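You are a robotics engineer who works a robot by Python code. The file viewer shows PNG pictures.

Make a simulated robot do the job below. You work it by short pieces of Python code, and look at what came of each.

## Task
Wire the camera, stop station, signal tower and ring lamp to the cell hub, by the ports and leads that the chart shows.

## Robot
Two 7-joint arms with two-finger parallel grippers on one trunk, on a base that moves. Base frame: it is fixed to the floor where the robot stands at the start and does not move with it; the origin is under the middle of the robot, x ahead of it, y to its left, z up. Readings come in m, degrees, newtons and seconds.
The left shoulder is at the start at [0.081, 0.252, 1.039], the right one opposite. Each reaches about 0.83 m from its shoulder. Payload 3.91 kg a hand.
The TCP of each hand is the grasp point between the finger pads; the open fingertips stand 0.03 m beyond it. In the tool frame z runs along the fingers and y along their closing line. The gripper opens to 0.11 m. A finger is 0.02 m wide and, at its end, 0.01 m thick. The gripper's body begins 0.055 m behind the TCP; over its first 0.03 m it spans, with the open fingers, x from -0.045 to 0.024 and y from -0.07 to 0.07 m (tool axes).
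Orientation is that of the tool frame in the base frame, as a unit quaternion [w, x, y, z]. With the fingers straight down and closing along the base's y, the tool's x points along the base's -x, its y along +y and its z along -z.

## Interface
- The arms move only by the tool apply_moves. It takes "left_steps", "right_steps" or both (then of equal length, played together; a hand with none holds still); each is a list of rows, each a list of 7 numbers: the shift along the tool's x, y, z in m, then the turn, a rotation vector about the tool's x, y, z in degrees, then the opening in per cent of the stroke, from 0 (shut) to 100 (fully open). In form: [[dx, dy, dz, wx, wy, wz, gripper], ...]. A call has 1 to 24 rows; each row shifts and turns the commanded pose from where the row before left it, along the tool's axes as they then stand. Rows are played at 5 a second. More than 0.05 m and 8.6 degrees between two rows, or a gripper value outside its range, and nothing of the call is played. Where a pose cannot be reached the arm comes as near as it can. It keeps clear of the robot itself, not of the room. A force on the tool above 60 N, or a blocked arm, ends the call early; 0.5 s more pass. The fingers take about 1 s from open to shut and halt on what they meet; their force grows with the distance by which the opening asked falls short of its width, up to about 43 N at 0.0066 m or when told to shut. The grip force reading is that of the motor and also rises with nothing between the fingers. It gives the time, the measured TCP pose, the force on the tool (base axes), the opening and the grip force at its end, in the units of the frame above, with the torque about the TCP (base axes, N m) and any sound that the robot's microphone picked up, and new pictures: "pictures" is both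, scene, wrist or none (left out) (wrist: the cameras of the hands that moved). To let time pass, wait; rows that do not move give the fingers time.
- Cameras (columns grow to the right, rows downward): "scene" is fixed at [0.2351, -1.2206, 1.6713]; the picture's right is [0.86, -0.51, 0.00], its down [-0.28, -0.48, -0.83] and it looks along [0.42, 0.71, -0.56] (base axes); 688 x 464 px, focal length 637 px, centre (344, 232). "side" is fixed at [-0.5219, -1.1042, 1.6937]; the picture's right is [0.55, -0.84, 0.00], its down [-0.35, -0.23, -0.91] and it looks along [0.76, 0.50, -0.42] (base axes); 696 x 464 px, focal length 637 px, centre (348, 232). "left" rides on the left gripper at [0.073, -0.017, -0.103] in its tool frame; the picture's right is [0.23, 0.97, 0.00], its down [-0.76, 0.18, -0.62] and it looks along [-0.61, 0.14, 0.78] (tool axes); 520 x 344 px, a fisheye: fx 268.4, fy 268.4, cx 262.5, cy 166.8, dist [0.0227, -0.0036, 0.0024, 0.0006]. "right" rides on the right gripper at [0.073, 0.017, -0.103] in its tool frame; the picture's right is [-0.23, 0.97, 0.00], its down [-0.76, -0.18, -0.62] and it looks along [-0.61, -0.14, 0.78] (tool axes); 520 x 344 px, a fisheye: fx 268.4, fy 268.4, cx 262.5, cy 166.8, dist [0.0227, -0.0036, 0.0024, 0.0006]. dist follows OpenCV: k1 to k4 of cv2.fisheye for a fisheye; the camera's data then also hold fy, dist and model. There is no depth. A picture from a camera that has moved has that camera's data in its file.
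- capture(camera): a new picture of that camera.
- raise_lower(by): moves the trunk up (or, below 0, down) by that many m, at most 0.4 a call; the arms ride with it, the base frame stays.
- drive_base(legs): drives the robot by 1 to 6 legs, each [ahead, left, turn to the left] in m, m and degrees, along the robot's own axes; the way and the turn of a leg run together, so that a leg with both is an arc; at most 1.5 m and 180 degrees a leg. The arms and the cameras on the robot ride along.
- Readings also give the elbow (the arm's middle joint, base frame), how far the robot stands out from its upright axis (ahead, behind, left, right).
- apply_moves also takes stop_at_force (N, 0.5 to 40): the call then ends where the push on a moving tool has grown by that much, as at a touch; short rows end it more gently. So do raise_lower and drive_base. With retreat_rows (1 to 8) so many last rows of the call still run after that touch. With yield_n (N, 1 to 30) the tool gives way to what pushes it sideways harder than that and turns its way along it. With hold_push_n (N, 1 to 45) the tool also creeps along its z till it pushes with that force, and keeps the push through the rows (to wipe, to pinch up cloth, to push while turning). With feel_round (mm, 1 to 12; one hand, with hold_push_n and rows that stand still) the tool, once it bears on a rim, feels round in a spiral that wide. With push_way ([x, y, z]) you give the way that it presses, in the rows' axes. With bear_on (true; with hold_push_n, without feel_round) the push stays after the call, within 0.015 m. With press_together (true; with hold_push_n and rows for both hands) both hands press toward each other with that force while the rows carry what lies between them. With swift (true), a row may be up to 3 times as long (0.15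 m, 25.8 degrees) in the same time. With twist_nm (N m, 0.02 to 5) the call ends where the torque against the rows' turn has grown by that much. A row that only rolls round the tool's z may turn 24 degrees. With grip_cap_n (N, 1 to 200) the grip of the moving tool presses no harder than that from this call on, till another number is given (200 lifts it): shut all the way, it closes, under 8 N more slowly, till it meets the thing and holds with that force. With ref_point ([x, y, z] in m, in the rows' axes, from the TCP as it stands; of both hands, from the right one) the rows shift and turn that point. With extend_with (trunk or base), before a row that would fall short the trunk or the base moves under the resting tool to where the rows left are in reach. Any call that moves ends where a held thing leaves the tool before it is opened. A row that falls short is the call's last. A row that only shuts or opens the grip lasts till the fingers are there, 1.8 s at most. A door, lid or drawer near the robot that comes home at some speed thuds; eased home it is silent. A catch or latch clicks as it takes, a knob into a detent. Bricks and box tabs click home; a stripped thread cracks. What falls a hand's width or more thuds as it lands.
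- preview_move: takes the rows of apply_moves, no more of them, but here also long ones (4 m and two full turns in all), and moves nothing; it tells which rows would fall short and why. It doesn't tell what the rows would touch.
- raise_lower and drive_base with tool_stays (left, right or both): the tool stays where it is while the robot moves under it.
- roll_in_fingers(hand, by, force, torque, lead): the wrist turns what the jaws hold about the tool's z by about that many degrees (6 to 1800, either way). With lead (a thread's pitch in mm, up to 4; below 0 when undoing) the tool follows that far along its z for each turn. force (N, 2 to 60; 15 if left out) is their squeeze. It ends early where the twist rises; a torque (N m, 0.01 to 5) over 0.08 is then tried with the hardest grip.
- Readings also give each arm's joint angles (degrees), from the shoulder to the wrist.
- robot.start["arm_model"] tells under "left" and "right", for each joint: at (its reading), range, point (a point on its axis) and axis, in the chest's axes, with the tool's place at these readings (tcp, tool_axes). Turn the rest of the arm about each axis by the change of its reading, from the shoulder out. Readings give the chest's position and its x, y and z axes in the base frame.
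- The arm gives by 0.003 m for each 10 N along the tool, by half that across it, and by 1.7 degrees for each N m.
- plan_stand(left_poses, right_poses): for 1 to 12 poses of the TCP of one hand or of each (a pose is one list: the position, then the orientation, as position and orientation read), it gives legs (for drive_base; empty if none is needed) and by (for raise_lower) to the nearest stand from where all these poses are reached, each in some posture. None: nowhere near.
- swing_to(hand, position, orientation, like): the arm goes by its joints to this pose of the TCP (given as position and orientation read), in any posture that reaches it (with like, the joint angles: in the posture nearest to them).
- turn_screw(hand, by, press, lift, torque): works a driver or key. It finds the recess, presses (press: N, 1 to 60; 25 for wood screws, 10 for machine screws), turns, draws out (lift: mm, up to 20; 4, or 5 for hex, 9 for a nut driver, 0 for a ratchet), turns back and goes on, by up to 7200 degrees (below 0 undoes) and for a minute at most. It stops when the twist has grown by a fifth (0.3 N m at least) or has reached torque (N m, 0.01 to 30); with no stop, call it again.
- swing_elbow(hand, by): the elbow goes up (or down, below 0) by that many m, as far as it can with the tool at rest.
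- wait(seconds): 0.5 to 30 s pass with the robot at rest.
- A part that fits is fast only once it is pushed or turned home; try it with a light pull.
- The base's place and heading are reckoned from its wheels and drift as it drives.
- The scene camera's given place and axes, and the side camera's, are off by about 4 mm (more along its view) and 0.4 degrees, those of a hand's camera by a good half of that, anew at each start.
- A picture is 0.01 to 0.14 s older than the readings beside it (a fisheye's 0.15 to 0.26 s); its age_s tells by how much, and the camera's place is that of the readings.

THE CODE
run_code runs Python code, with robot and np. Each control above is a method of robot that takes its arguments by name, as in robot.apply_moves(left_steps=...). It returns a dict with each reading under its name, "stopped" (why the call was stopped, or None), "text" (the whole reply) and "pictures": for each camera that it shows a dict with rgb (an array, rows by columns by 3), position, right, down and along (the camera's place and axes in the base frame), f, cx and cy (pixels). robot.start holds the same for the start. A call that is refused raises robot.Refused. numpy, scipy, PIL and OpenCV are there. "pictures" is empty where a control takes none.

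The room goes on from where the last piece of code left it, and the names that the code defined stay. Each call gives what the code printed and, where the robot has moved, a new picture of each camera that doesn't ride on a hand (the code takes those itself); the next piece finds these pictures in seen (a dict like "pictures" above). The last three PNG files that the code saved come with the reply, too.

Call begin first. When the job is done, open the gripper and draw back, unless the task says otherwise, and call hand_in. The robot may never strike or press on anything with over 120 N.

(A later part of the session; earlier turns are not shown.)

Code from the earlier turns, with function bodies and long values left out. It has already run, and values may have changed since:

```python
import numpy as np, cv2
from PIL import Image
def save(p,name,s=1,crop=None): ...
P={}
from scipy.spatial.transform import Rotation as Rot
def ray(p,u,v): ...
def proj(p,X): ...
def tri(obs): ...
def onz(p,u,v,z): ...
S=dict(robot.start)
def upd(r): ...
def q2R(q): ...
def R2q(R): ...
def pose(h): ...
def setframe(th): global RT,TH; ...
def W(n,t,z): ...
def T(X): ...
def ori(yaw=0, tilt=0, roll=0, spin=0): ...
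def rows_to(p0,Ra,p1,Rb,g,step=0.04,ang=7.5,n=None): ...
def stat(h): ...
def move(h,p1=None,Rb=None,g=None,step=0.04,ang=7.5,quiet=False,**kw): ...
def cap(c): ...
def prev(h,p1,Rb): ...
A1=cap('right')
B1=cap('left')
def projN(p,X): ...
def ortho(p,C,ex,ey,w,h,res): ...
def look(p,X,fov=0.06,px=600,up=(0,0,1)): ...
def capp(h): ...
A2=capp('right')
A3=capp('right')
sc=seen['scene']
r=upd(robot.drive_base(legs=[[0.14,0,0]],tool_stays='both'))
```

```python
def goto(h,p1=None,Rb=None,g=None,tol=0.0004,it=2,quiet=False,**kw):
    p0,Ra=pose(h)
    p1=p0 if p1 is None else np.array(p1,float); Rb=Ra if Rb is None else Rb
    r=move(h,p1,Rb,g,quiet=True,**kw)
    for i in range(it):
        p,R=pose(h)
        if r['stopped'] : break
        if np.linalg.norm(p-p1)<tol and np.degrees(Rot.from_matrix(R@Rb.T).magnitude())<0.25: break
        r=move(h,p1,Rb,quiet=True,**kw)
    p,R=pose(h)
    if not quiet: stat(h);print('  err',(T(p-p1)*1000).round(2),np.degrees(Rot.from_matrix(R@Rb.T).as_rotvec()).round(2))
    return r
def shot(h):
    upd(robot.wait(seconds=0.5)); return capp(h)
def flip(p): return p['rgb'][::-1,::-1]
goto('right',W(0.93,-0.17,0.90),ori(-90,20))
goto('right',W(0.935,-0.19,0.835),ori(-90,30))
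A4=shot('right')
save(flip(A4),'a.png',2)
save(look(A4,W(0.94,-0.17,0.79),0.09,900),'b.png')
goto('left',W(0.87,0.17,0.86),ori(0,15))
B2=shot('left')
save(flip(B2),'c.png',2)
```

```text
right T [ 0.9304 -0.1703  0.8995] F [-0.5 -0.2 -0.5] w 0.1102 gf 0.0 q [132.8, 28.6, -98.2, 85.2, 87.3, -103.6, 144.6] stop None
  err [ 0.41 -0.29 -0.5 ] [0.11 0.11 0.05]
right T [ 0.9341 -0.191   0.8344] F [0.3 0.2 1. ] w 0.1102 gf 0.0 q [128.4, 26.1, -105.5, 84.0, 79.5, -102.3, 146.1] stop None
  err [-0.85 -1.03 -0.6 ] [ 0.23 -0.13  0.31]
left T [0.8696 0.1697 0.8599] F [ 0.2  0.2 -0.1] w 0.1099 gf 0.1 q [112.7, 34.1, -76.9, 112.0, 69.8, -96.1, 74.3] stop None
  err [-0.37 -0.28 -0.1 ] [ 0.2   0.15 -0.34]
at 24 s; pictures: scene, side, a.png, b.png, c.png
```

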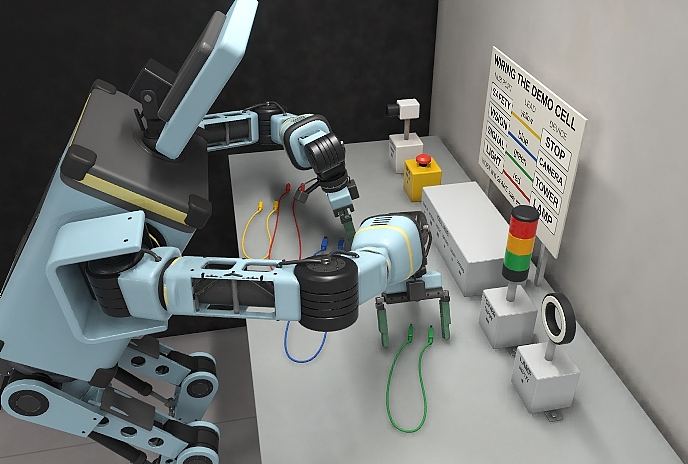

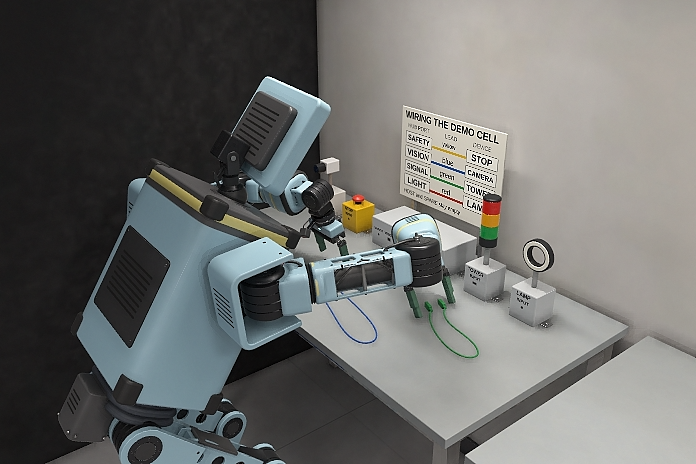

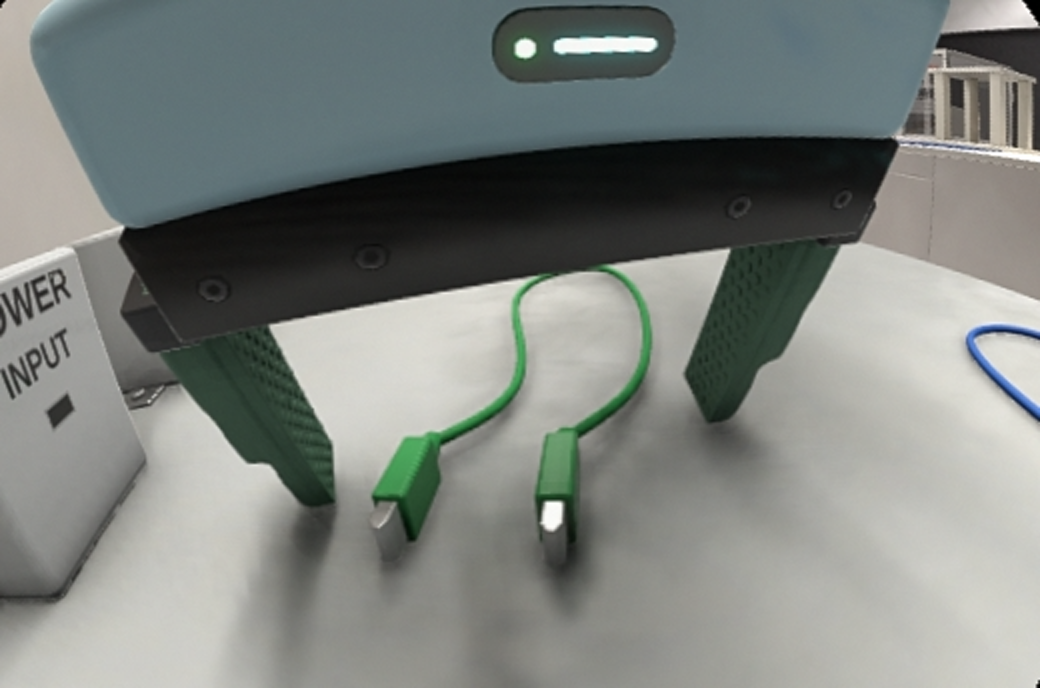

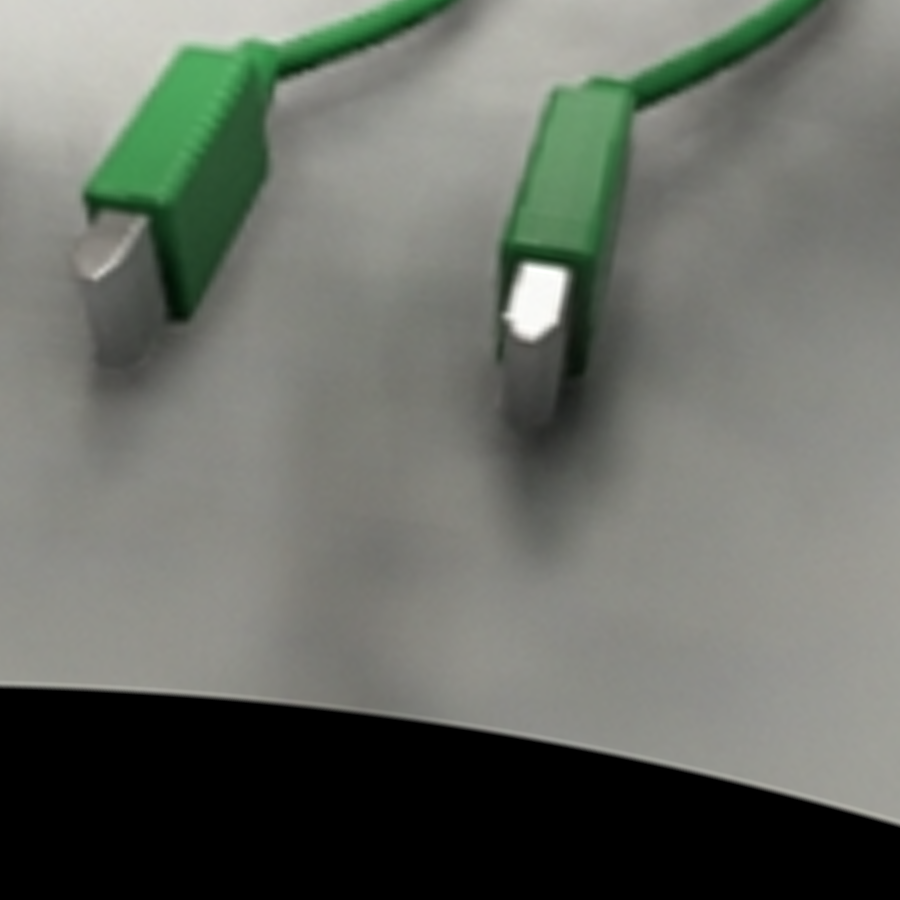

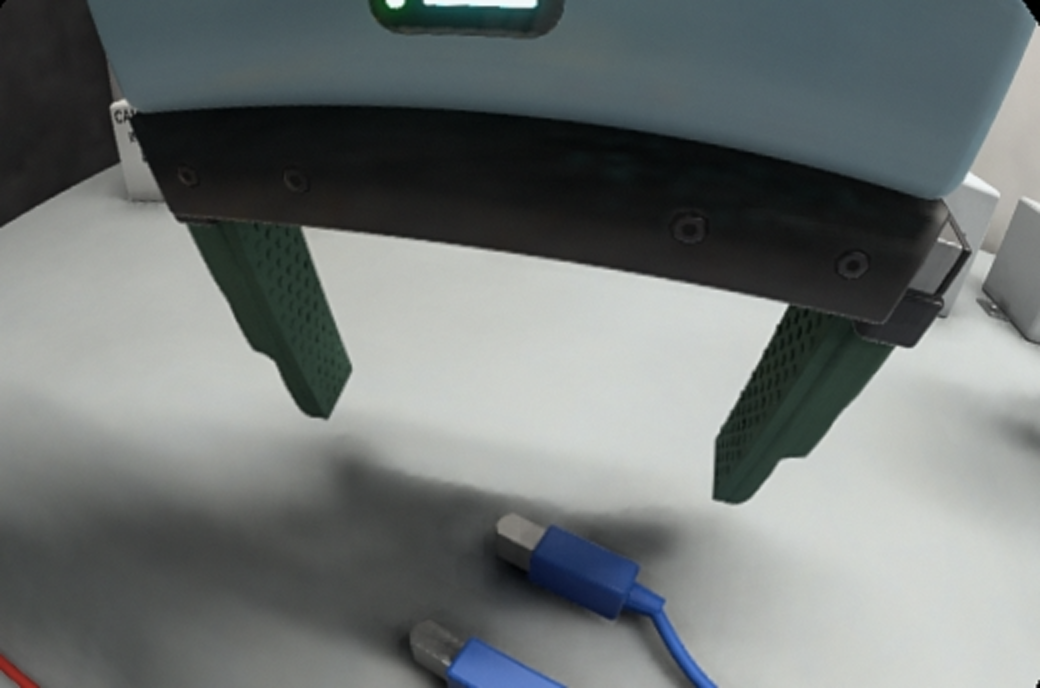

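```python
goto('right',W(0.93,-0.19,0.93),ori(-90,30),it=0)
goto('right',W(0.88,-0.25,0.95),ori(0,20),it=0)
goto('left',W(0.85,0.165,0.835),ori(0,30))
B3=shot('left')
save(look(B3,W(0.845,0.17,0.79),0.10,900),'a.png')
goto('left',W(0.85,0.165,0.89),ori(-45,30),it=0)
goto('left',W(0.845,0.15,0.835),ori(-90,33))
B4=shot('left')
save(look(B4,W(0.845,0.18,0.79),0.09,900),'b.png')
```

```text
right T [ 0.9324 -0.1908  0.9285] F [-0.   0.4  0.7] w 0.1102 gf 0.0 q [144.8, 24.6, -113.3, 84.1, 93.2, -102.8, 142.6] stop None
  err [ 2.37 -0.81 -1.5 ] [0.19 0.12 0.25]
right T [ 0.877  -0.2485  0.9497] F [ 0.2 -1.   0.6] w 0.1102 gf 0.0 q [151.0, 59.1, -108.1, 115.7, 88.3, -77.9, 56.2] stop None
  err [-3.04  1.48 -0.3 ] [-0.17 -0.08 -0.18]
left T [0.8483 0.1641 0.8332] F [ 0.6 -0.8  0.1] w 0.1099 gf 0.0 q [109.0, 36.5, -82.8, 125.1, 49.6, -93.6, 85.2] stop None
  err [-1.71 -0.92 -1.8 ] [ 0.04 -0.22  0.1 ]
left T [0.8527 0.1664 0.8917] F [-0.6 -0.1  0.6] w 0.1099 gf 0.1 q [115.3, 47.2, -77.6, 123.1, 73.6, -72.6, 31.5] stop None
  err [2.67 1.37 1.7 ] [-0.01  0.09 -0.24]
left T [0.8455 0.1489 0.8363] F [ 0.3 -0.1  0. ] w 0.1099 gf 0.0 q [107.4, 45.7, -77.7, 110.0, 95.4, -65.1, -29.8] stop None
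  err [ 0.5  -1.13  1.3 ] [ 0.13 -0.17  0.1 ]
at 38 s; pictures: scene, side, a.png, b.png
```

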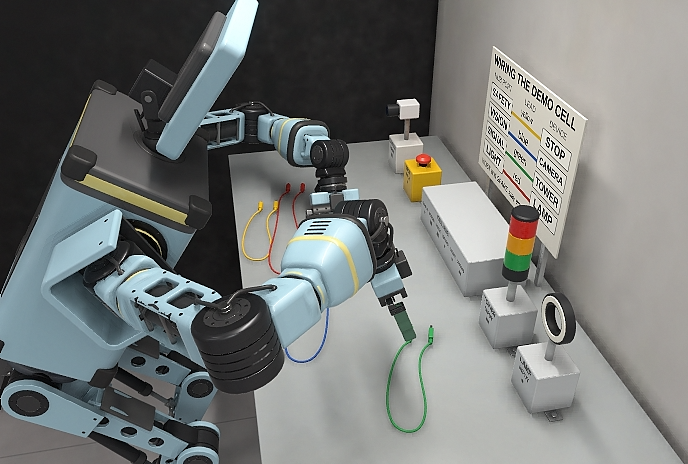

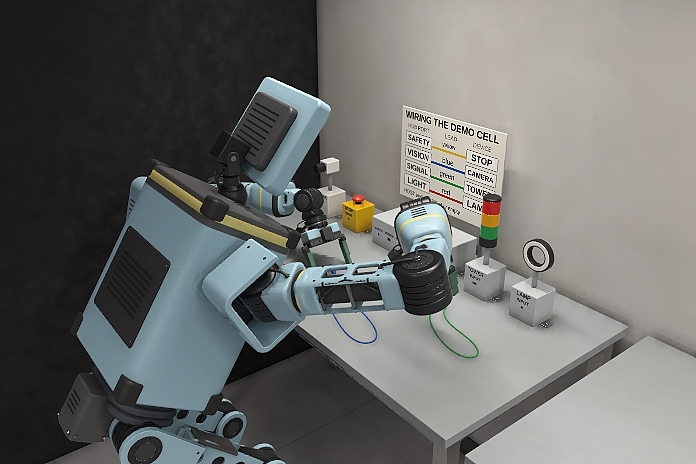

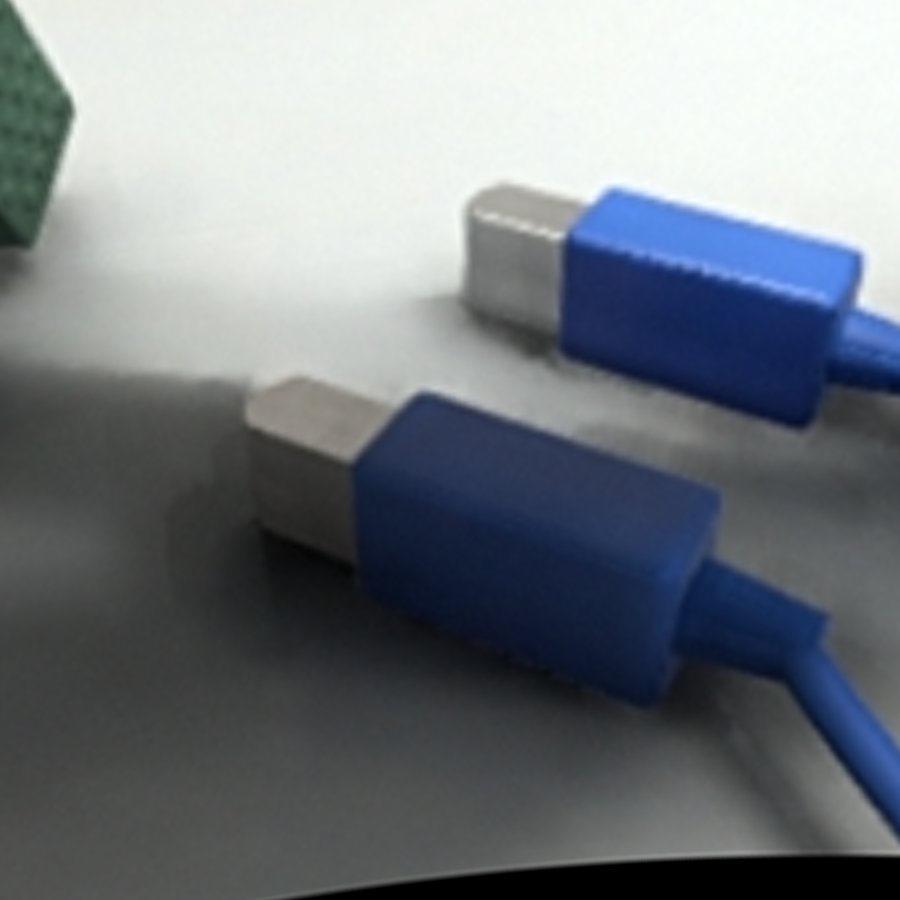

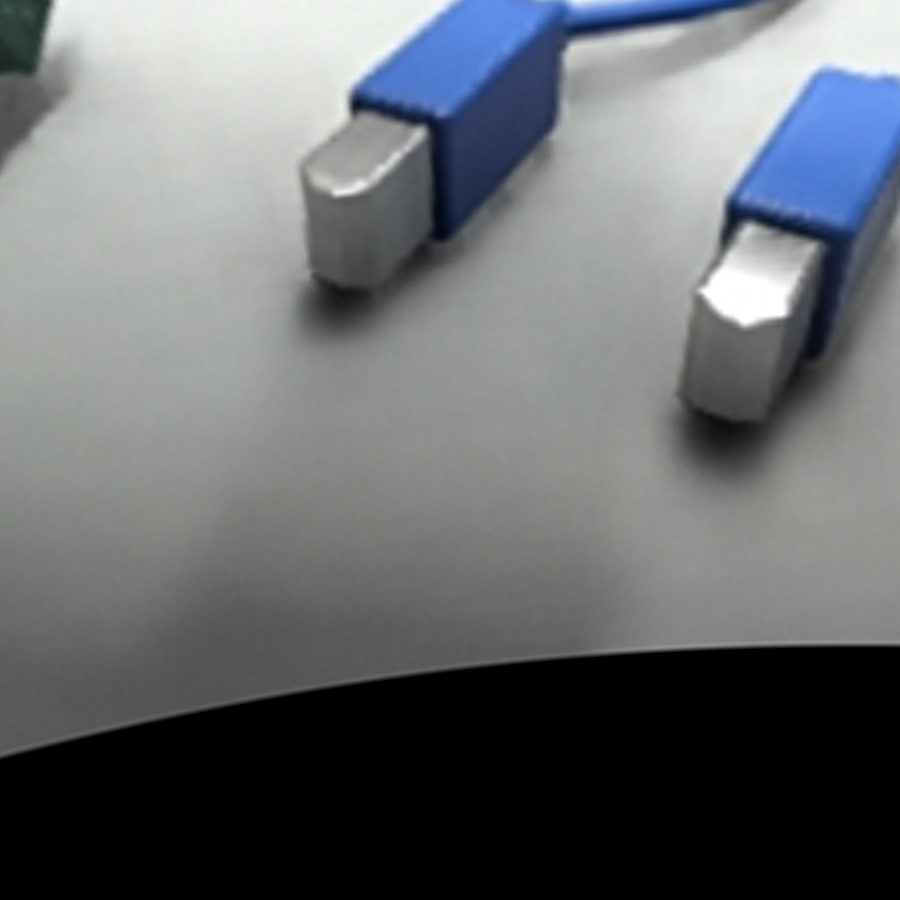

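```python
for n,uv in [('y1',(260,206)),('y2',(276,205)),('r1',(288,188)),('r2',(302,188))]: print(n,T(onz(P['scene'],*uv,0.79)))
goto('left',W(0.845,0.17,0.92),ori(-60,20),it=0)
goto('left',W(0.80,0.42,0.90),ori(0,0),it=0)
B5=shot('left')
save(flip(B5),'a.png',2)
goto('left',W(0.765,0.41,0.86),ori(-90,10),it=0)
B6=shot('left')
save(flip(B6),'b.png',2)
save(ortho(B6,W(0.74,0.38,0.787),W(0,-1,0),W(-1,0,0),1000,700,0.0003),'c.png')
```

```text
y1 [0.687 0.377 0.79 ]
y2 [0.7289 0.3739 0.79  ]
r1 [0.7709 0.4571 0.79  ]
r2 [0.8088 0.4497 0.79  ]
left T [0.8446 0.17   0.9186] F [ 0.   0.2 -0.1] w 0.1099 gf 0.1 q [122.1, 44.1, -78.5, 116.2, 89.8, -80.4, 12.8] stop None
  err [-0.4  -0.02 -1.4 ] [0.01 0.38 0.06]
left T [0.8007 0.421  0.9015] F [ 0.5  0.6 -0.5] w 0.1099 gf 0.0 q [121.4, 73.2, -79.6, 115.8, 93.5, -98.1, 42.6] stop None
  err [0.69 1.02 1.5 ] [-0.09  0.13 -0.42]
left T [0.7674 0.4093 0.8607] F [-0.4 -0.1  0.1] w 0.1099 gf 0.1 q [110.3, 81.1, -75.7, 121.9, 96.5, -85.7, -49.2] stop None
  err [ 2.38 -0.67  0.7 ] [-0.01 -0.3   0.16]
at 45 s; pictures: scene, side, a.png, b.png, c.png
```

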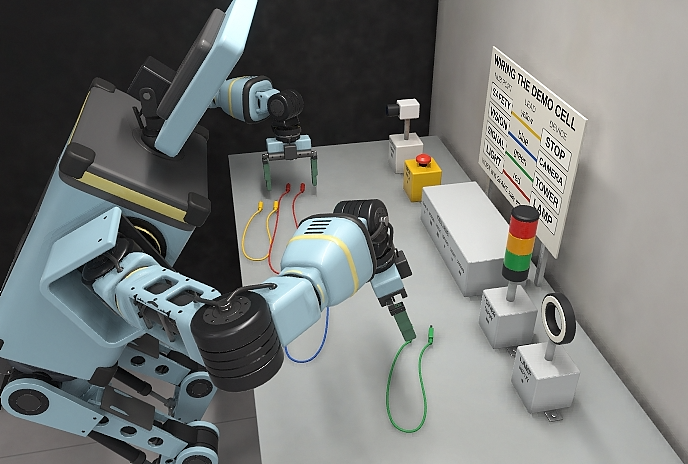

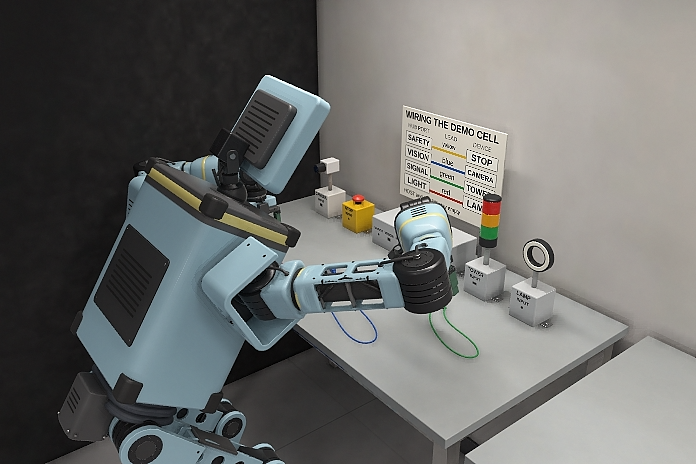

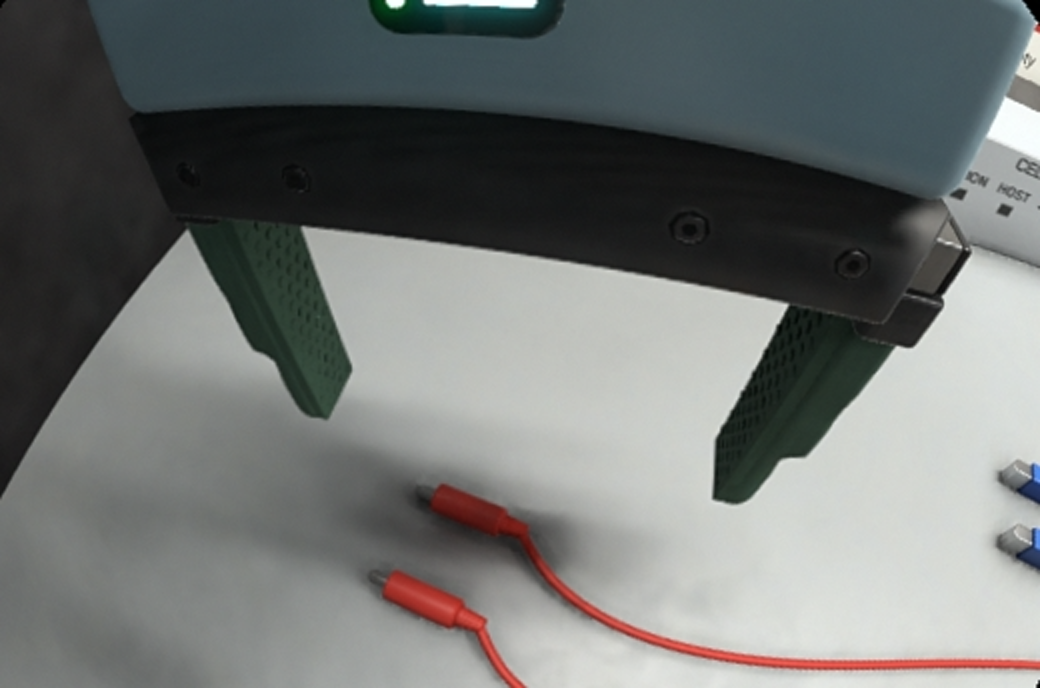

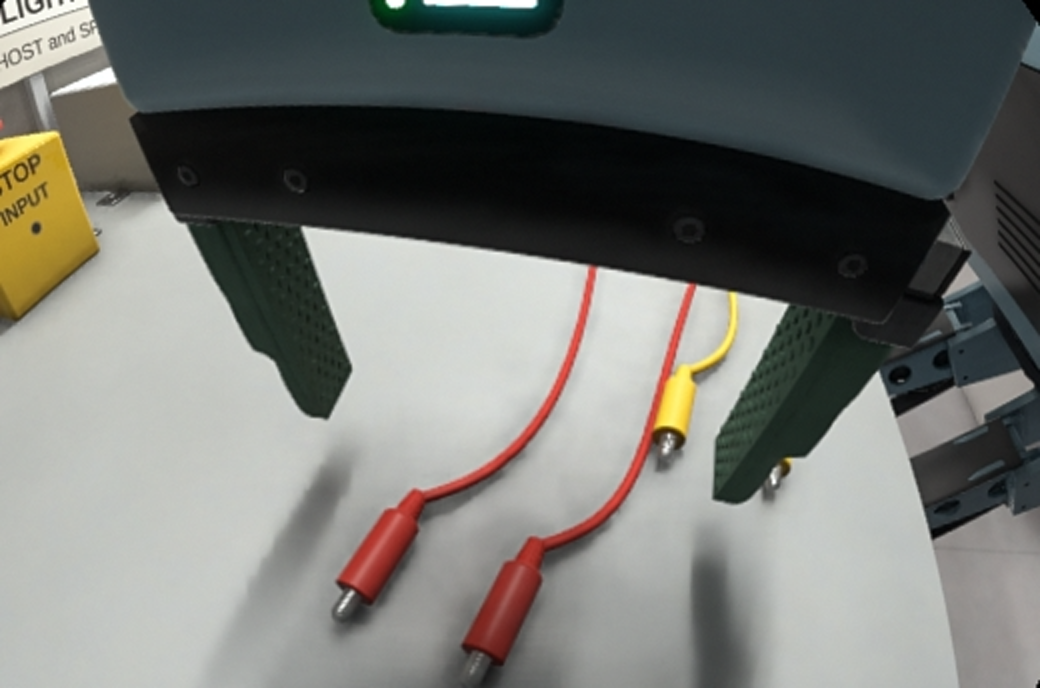

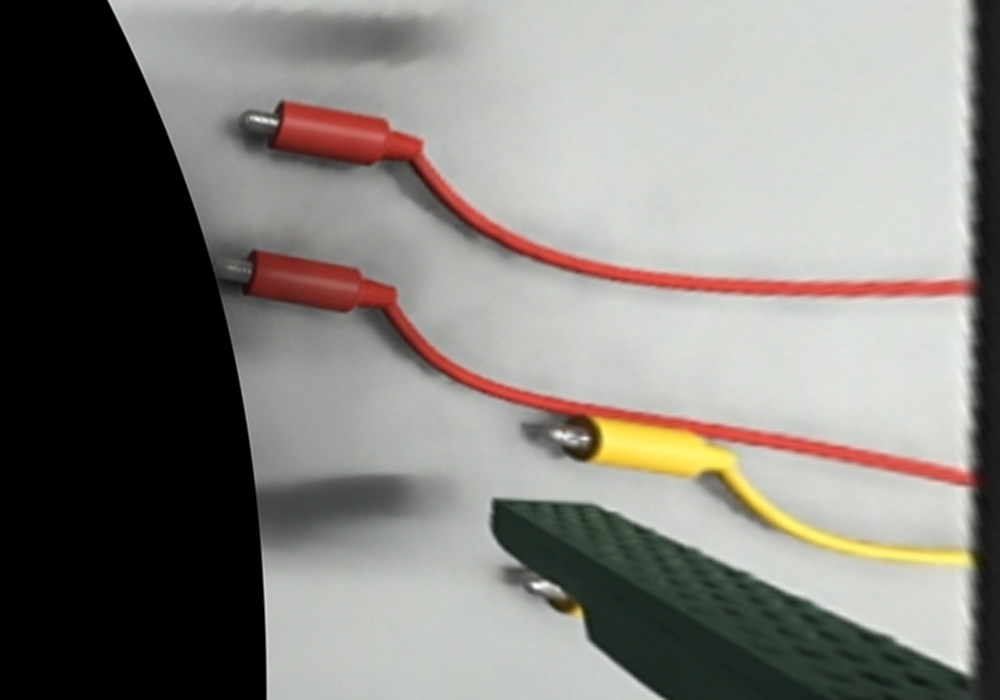

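```python
def uf(x,y): return (519-(x/2-0.25),343-(y/2-0.25))
def onn(p,u,v,n):
    o,d=ray(p,u,v);o=T(o);d=T(d);return o+d*(n-o[0])/d[0]
for n,o in [('LIGHT',[(A1,*uf(461,430)),(A2,*uf(451,399)),(A3,*uf(113,352))]),('SIGNAL',[(A1,*uf(568,408)),(A2,*uf(589,373))]),('TOWER',[(A1,*uf(827,349)),(A2,*uf(889,307)),(A4,*uf(60,411))]),('VISION',[(A1,*uf(159,482)),(A2,*uf(87,464)),(B1,*uf(853,476))]),('STOP',[(B1,*uf(436,402)),(B6,*uf(36,228))])]:
    X,e=tri(o);print(n,T(X),e)
for n,p,uv in [('SAFETY',A1,(82,492)),('HOST',A2,(188,447)),('SPARE',A1,(352,450)),('LAMP',A1,(975,310)),('CAM',B1,(181,345))]: print(n,onn(p,*uf(*uv),1.085))
goto('left',W(0.80,0.41,0.92),ori(-40,20),it=0)
VL=[]
for (n,t,z,yaw,tilt,roll) in [(1.0,0.48,0.87,0,35,0),(1.02,0.43,0.85,15,35,0),(1.02,0.36,0.85,0,35,0),(1.0,0.30,0.86,-25,40,0),(1.0,0.28,0.87,20,30,10),(1.02,0.20,0.85,0,35,0),(1.02,0.15,0.85,-15,35,-10),(0.98,0.12,0.88,-10,45,10),(1.02,0.10,0.845,0,35,0)]:
    move('left',W(n,t,z),ori(yaw,tilt,roll)); VL.append(shot('left'))
Image.fromarray(np.vstack([np.hstack([flip(p) for p in VL[i:i+3]]) for i in (0,3,6)])).save('a.png')
```

```text
LIGHT [ 1.0756 -0.0072  0.8398] [array([-0.4, -0.8]), array([ 0.3, -0. ]), array([0.3, 0.7])]
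SIGNAL [ 1.0831 -0.0595  0.8372] [array([-0.8, -0.3]), array([1. , 0.4])]
TOWER [ 1.0671 -0.2046  0.8435] [array([-1. , -1.4]), array([-0.6, -0.4]), array([3.8, 1.6])]
VISION [1.0756 0.1429 0.84  ] [array([0.4, 0.4]), array([-0.2,  1.2]), array([ 0.2, -1.4])]
STOP [1.0707 0.3501 0.8418] [array([ 0.1, -1.7]), array([0.8, 1. ])]
SAFETY [1.085  0.2006 0.8355]
HOST [1.085  0.0988 0.8357]
SPARE [1.085  0.0448 0.8362]
LAMP [ 1.085  -0.386   0.8381]
CAM [1.085  0.5252 0.8363]
left T [0.7989 0.4131 0.9187] F [-0.2  1.   0.4] w 0.1099 gf 0.1 q [113.7, 84.1, -68.3, 123.3, 95.8, -80.1, -0.2] stop None
  err [-1.06  3.08 -1.3 ] [-0.32 -0.11  0.06]
left T [0.9986 0.4803 0.8675] F [0.6 0.5 0.1] w 0.1099 gf 0.0 q [111.2, 64.7, -75.0, 90.8, 68.5, -62.7, 28.7] stop None
  err [-1.4427  0.273  -2.5   ] [ 0.45  0.22 -0.16]
left T [1.019  0.4261 0.8494] F [ 0.  -0.3 -0.4] w 0.1099 gf 0.0 q [110.4, 55.1, -76.2, 91.0, 55.0, -70.7, 54.0] stop None
  err [-0.9841 -3.9053 -0.6   ] [-0.33 -0.04 -0.17]
left T [1.0213 0.3597 0.851 ] F [ 0.7 -0.7  0.2] w 0.1099 gf 0.1 q [110.4, 51.5, -76.8, 93.0, 58.3, -67.4, 44.5] stop None
  err [ 1.2931 -0.2507  1.    ] [ 0.28  0.1  -0.1 ]
left T [0.9988 0.303  0.8608] F [0.1 0.8 0.5] w 0.1099 gf 0.1 q [109.1, 54.0, -76.3, 99.6, 66.3, -55.7, 24.4] stop None
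  err [-1.246   2.9688  0.8   ] [-0.07 -0.48  0.55]
left T [1.0007 0.2782 0.8697] F [-0.1 -0.1  0.3] w 0.1099 gf 0.0 q [116.1, 33.7, -80.6, 90.3, 52.1, -96.0, 69.9] stop None
  err [ 0.7324 -1.791  -0.3   ] [ 0.23 -0.17 -0.15]
left T [1.0191 0.1978 0.8501] F [ 0.7 -0.1  0.1] w 0.1099 gf 0.0 q [111.4, 31.8, -78.7, 91.9, 50.0, -76.9, 60.7] stop None
  err [-0.8839 -2.1645  0.1   ] [-0.22  0.19 -0.38]
left T [1.0187 0.1522 0.853 ] F [1.2 0.3 0.3] w 0.1099 gf 0.1 q [110.0, 31.5, -75.6, 89.8, 60.8, -65.1, 47.7] stop None
  err [-1.2688  2.1888  3.    ] [-0.13  0.15  0.28]
left T [0.9804 0.1208 0.8804] F [-0.   0.6 -0.4] w 0.1099 gf 0.0 q [114.7, 25.6, -83.5, 102.4, 38.2, -83.0, 63.3] stop None
  err [0.4121 0.797  0.4   ] [-0.1   0.06  0.04]
left T [1.0202 0.1008 0.8406] F [-0.2 -0.9 -0.6] w 0.1099 gf 0.1 q [111.2, 17.2, -79.7, 83.1, 45.9, -80.1, 65.8] stop None
  err [ 0.1607  0.8195 -4.4   ] [ 0.12  0.02 -0.02]
at 63 s; pictures: scene, side, a.png
```

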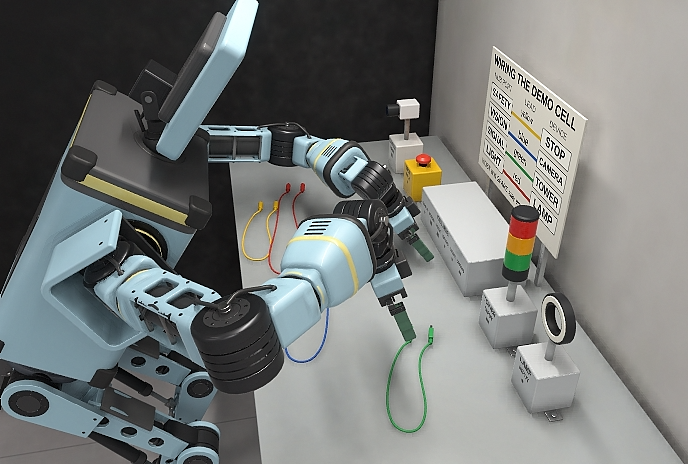

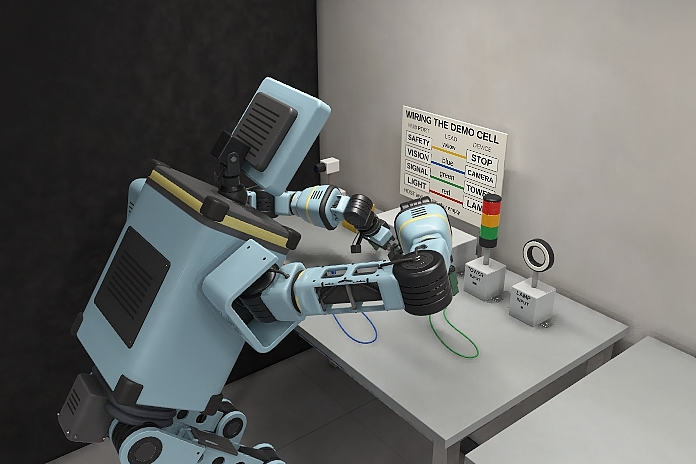

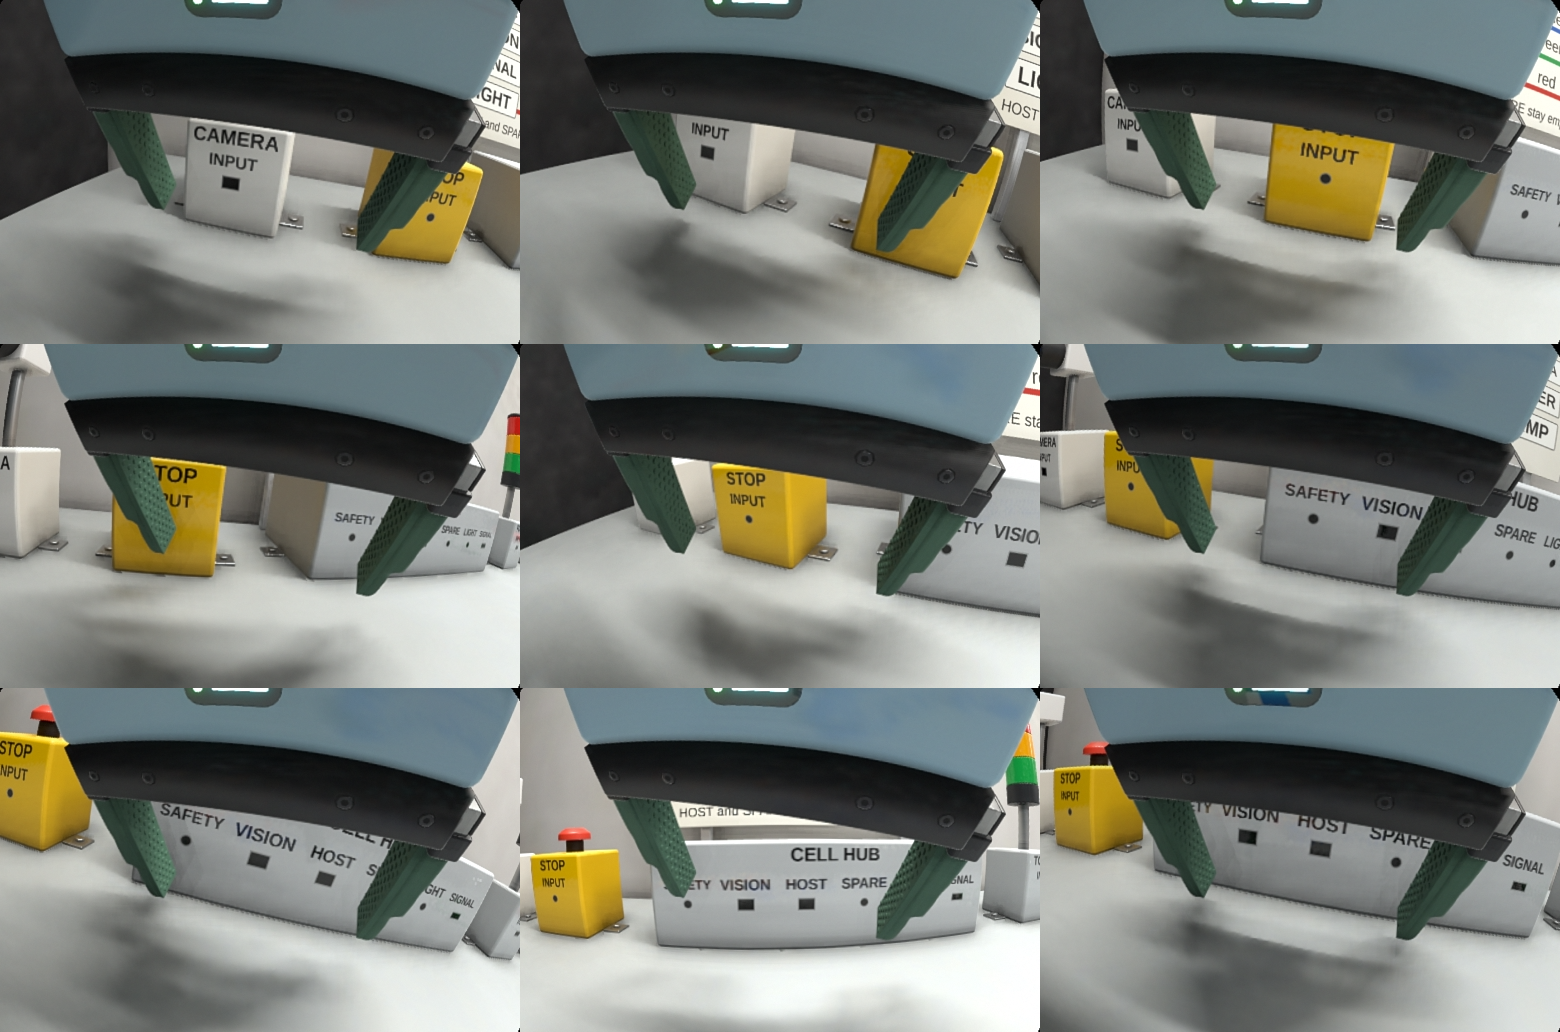

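```python
move('left',W(0.90,0.40,0.92),ori(0,30))
VR=[]
for (n,t,z,yaw,tilt,roll) in [(1.0,-0.36,0.87,0,35,0),(1.02,-0.30,0.85,-15,35,0),(1.02,-0.21,0.85,0,35,0),(1.0,-0.14,0.87,25,40,0),(1.0,-0.13,0.87,-20,30,-10),(1.02,-0.05,0.85,0,35,0),(1.02,0.0,0.85,15,35,10),(0.98,0.04,0.88,10,45,-10),(1.02,0.06,0.845,0,35,0)]:
    move('right',W(n,t,z),ori(yaw,tilt,roll),quiet=True); VR.append(shot('right'))
Image.fromarray(np.vstack([np.hstack([flip(p) for p in VR[i:i+3]]) for i in (0,3,6)])).save('a.png')
move('right',W(0.92,-0.2,0.92),ori(0,30))
for p in VL+VR:
    print(p['R'].T@(p['position']-p['tcp']),p['R'].T@p['along'],p['R'].T@p['right'])
```

```text
left T [0.899  0.3984 0.9225] F [-0.9 -0.4 -0.3] w 0.1099 gf 0.1 q [112.5, 69.7, -68.4, 117.1, 69.7, -80.5, 46.6] stop None
  err [-1.0367 -1.5663  2.5   ] [-0.28 -0.31 -0.11]
right T [ 0.9203 -0.2029  0.919 ] F [0.8 0.3 0.1] w 0.1102 gf 0.0 q [143.2, 52.5, -105.6, 114.9, 73.6, -70.8, 65.7] stop None
  err [ 0.3274 -2.9281 -1.    ] [ 0.33 -0.16  0.4 ]
[ 0.0743 -0.0173 -0.1025] [-0.6081  0.1395  0.7815] [0.2265 0.9741 0.0024]
[ 0.0718 -0.0155 -0.1033] [-0.6051  0.1404  0.7837] [ 0.2255  0.9742 -0.0003]
[ 0.0739 -0.0157 -0.1029] [-0.6065  0.1439  0.7819] [ 0.2288  0.9735 -0.0016]
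[ 0.0727 -0.016  -0.1007] [-0.6069  0.1414  0.7822] [ 0.2268  0.974  -0.0001]
[ 0.0732 -0.0163 -0.1027] [-0.6054  0.1403  0.7836] [0.2267 0.974  0.0007]
[ 0.073  -0.0163 -0.1015] [-0.6057  0.1418  0.7831] [0.228  0.9737 0.    ]
[ 0.0736 -0.0159 -0.1007] [-0.6056  0.1436  0.7828] [ 0.2283  0.9737 -0.002 ]
[ 0.0723 -0.017  -0.1007] [-0.6073  0.1412  0.7819] [0.2272 0.9738 0.0005]
[ 0.0744 -0.0152 -0.1004] [-0.6083  0.1426  0.7808] [ 0.2268  0.974  -0.0012]
[ 0.0703  0.0167 -0.1029] [-0.606  -0.1431  0.7825] [-0.229   0.9734  0.0007]
[ 0.0717  0.0159 -0.1041] [-0.6078 -0.144   0.7809] [-0.2281  0.9736  0.002 ]
[ 0.0724  0.0164 -0.1031] [-0.6086 -0.1394  0.7811] [-0.2246  0.9745 -0.0009]
[ 0.0726  0.0165 -0.1031] [-0.6074 -0.1399  0.782 ] [-0.2266  0.974  -0.0017]
[ 0.0721  0.0166 -0.1012] [-0.6081 -0.1418  0.7812] [-0.2269  0.974   0.0002]
[ 0.0717  0.0167 -0.1033] [-0.6075 -0.1426  0.7815] [-0.2279  0.9736  0.0005]
[ 0.073   0.0166 -0.1045] [-0.6086 -0.14    0.7811] [-0.2261  0.974  -0.0017]
[ 0.0719  0.0154 -0.1015] [-0.6066 -0.1419  0.7823] [-0.2276  0.9737  0.0001]
[ 0.0712  0.0155 -0.1028] [-0.6054 -0.1399  0.7835] [-0.2278  0.9737 -0.0022]
at 83 s; pictures: scene, side, a.png
```

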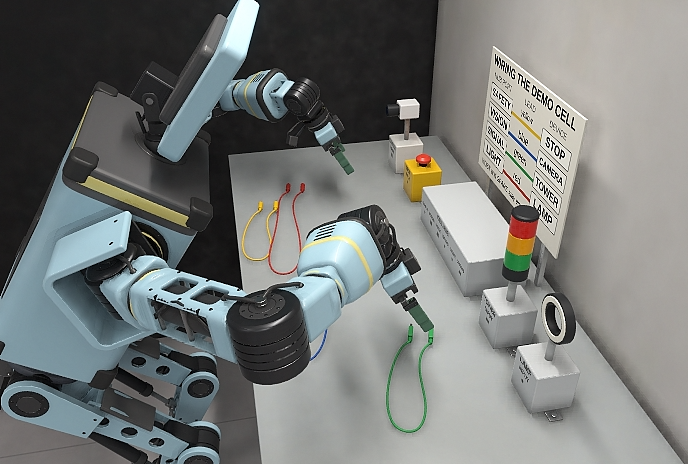

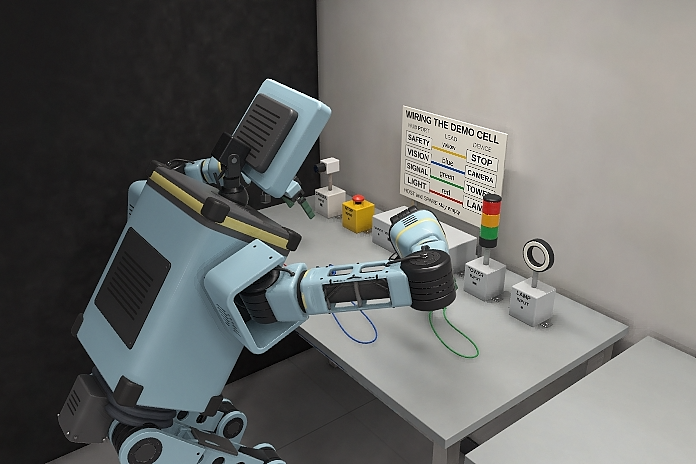

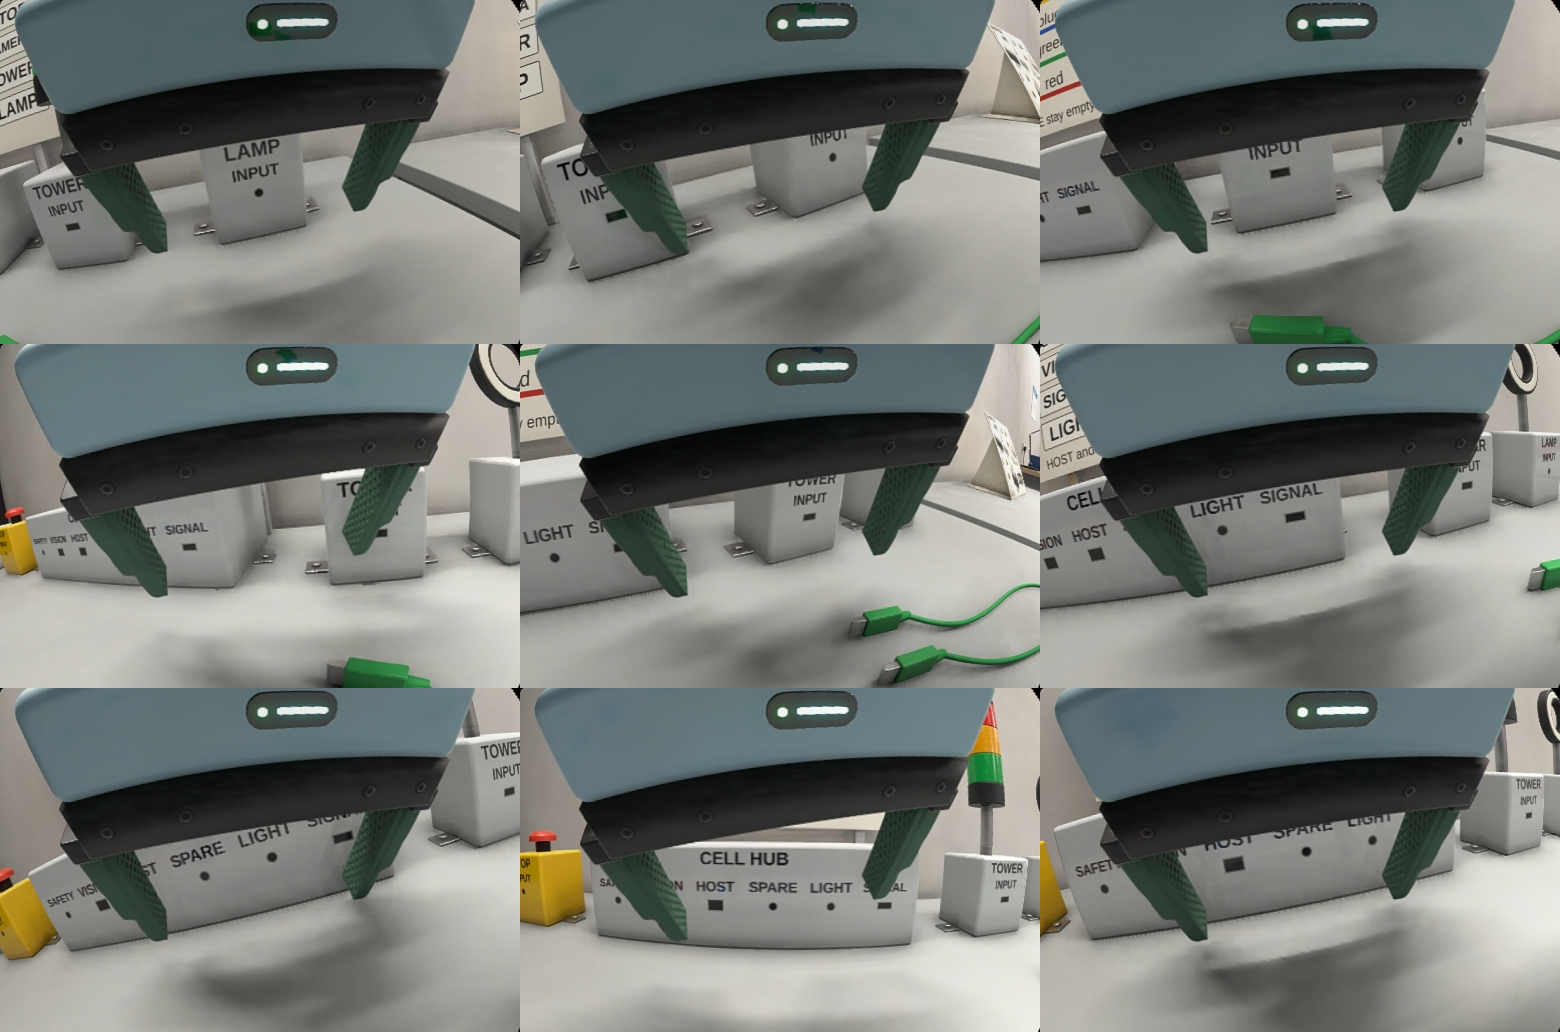

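```python
from scipy import ndimage as ndi
from scipy.optimize import least_squares
PORT={'CAM':(1.076,0.517,0.84),'STOP':(1.076,0.352,0.84),'SAFETY':(1.076,0.193,0.84),'VISION':(1.076,0.143,0.84),'HOST':(1.076,0.093,0.84),'SPARE':(1.076,0.043,0.84),'LIGHT':(1.076,-0.007,0.84),'SIGNAL':(1.076,-0.057,0.84),'TOWER':(1.076,-0.207,0.84),'LAMP':(1.076,-0.372,0.84)}
PORT={k:W(*v) for k,v in PORT.items()}
def blob(p,X,rad=9,dbg=False):
    uv=proj(p,X)
    if (X-p['position'])@p['along']<0.02: return None
    u,v=int(round(uv[0])),int(round(uv[1]));m=24
    if not(3<u<517 and 3<v<341): return None
    im=p['rgb'].astype(float)[...,:2].mean(-1)
    x0,y0=max(0,u-m),max(0,v-m); c=im[y0:v+m+1,x0:u+m+1]
    bg=np.percentile(c,70); mask=c<bg*0.62
    lab,n=ndi.label(mask);best=None
    for i in range(1,n+1):
        mm=lab==i;ys,xs=np.nonzero(mm)
        if len(ys)<6 or xs.min()==0 or ys.min()==0 or xs.max()==c.shape[1]-1 or ys.max()==c.shape[0]-1: continue
        d=np.hypot(xs.mean()+x0-uv[0],ys.mean()+y0-uv[1])
        if d<rad and (best is None or d<best[0]): best=(d,mm)
    if best is None: return None
    mm=best[1];md=ndi.binary_dilation(mm,iterations=2);ring=ndi.binary_dilation(md,iterations=2)&~md
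    if c[ring].std()>0.08*c[ring].mean(): return None
    b=np.median(c[ring]);f=np.median(c[mm]);w=np.clip((b-c)/(b-f),0,1)*md;w[w<0.1]=0
    ys,xs=np.mgrid[:c.shape[0],:c.shape[1]]
    return ((w*xs).sum()/w.sum()+x0,(w*ys).sum()/w.sum()+y0)
OBS=[]
for i,p in enumerate(VL+VR):
    for k,X in PORT.items():
        if np.linalg.norm(X-p['position'])>0.36: continue
        b=blob(p,X)
        if b is not None: OBS.append((i,k,b))
print(len(OBS))
VV=VL+VR;keys=list(PORT)
def corr(p,c):
    M=np.stack([p['right'],p['down'],p['along']],1); U,_,Vt=np.linalg.svd(M);M=U@Vt
    q=dict(p);q['position']=p['position']+M@c[:3];M=M@Rot.from_rotvec(c[3:6]).as_matrix()
    q['right'],q['down'],q['along']=M.T;return q
def res(x,prior=True):
    C={'left':x[:6],'right':x[6:12]};Q=[corr(p,C[p['h']]) for p in VV]
    r=[proj(Q[i],x[12+3*keys.index(k):15+3*keys.index(k)])-b for i,k,b in OBS]
    r=np.concatenate(r)
    if prior: r=np.concatenate([r,0.3*x[:12]/np.array([.002,.002,.002,.004,.004,.004]*2)])
    return r
x0=np.concatenate([np.zeros(12)]+[PORT[k] for k in keys])
sol=least_squares(res,x0,loss='soft_l1',f_scale=0.5,x_scale=0.001)
r=res(sol.x,False).reshape(-1,2)
for o,e in zip(OBS,r): print(o[0],o[1],e.round(2))
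print(sol.x[:12].reshape(2,6)*1000)
for j,k in enumerate(keys): print(k,T(sol.x[12+3*j:15+3*j]))
```

```text
63
0 CAM [-0.09  0.23]
0 STOP [-0.19 -0.16]
1 CAM [ 0.43 -0.72]
2 CAM [-0.25  0.27]
2 STOP [ 0.13 -0.07]
2 SAFETY [ 0.47 -0.66]
3 SAFETY [-0.07  0.59]
3 SPARE [0.44 0.63]
4 STOP [0.44 0.03]
4 VISION [-0.88 -0.5 ]
5 STOP [0.14 0.63]
5 SAFETY [-0.28  0.4 ]
5 VISION [0.01 0.98]
5 SPARE [-0.17  0.6 ]
5 LIGHT [-0.33  0.25]
6 STOP [-0.62  0.28]
6 SAFETY [-0.31  0.31]
6 VISION [0.07 1.05]
6 HOST [-0.05  0.83]
6 LIGHT [0.39 0.61]
6 SIGNAL [0.23 0.88]
7 STOP [-0.14 -0.22]
7 SAFETY [-0.02 -0.7 ]
7 VISION [ 0.74 -0.25]
7 HOST [ 0.62 -0.23]
7 SPARE [ 0.8  -0.58]
7 SIGNAL [ 0.69 -0.41]
8 STOP [-0.14 -0.82]
8 VISION [ 0.05 -0.71]
8 HOST [-0.46 -0.75]
8 SPARE [-0.54 -1.  ]
8 SIGNAL [-0.57 -0.56]
9 TOWER [-0.23 -1.46]
9 LAMP [-0.18 -0.81]
10 LAMP [0.14 0.06]
11 SIGNAL [0.03 1.03]
11 TOWER [0.06 0.47]
11 LAMP [0.05 0.66]
12 HOST [ 0.94 -0.06]
12 SIGNAL [ 0.25 -0.06]
13 LIGHT [0.14 0.74]
13 TOWER [0.96 0.68]
14 VISION [-0.34  0.06]
14 HOST [-0.45 -0.16]
14 LIGHT [-1.45 -0.6 ]
14 SIGNAL [-1.49 -0.31]
14 TOWER [-0.38 -0.61]
15 SAFETY [0.03 0.02]
15 SPARE [0.25 0.08]
15 LIGHT [ 0.65 -0.32]
15 SIGNAL [ 1.15 -0.04]
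15 TOWER [ 1.64 -0.22]
16 SAFETY [1.39 0.02]
16 HOST [1.49 0.28]
16 SPARE [0.68 0.08]
16 LIGHT [ 0.21 -0.11]
16 SIGNAL [-0.35  0.2 ]
16 TOWER [-0.66  0.25]
17 SAFETY [-0.08 -0.31]
17 HOST [-0.25  0.23]
17 SPARE [-0.96 -0.01]
17 LIGHT [-1.18 -0.12]
17 TOWER [-0.76  0.11]
[[-4.324  -2.7139 -0.1722  0.4767  9.7843  1.2776]
 [-0.7979 -2.387  -3.3267  3.0816  5.3304  2.7655]]
CAM [1.0664 0.5066 0.8414]
STOP [1.0682 0.3474 0.8408]
SAFETY [1.0698 0.193  0.8401]
VISION [1.07   0.1435 0.8404]
HOST [1.0702 0.0937 0.8403]
SPARE [1.0714 0.0437 0.8398]
LIGHT [ 1.0715 -0.006   0.8396]
SIGNAL [ 1.0722 -0.056   0.8397]
TOWER [ 1.0739 -0.2106  0.8392]
LAMP [ 1.0752 -0.3709  0.8396]
at 83 s; pictures: none, as the robot has not moved
```

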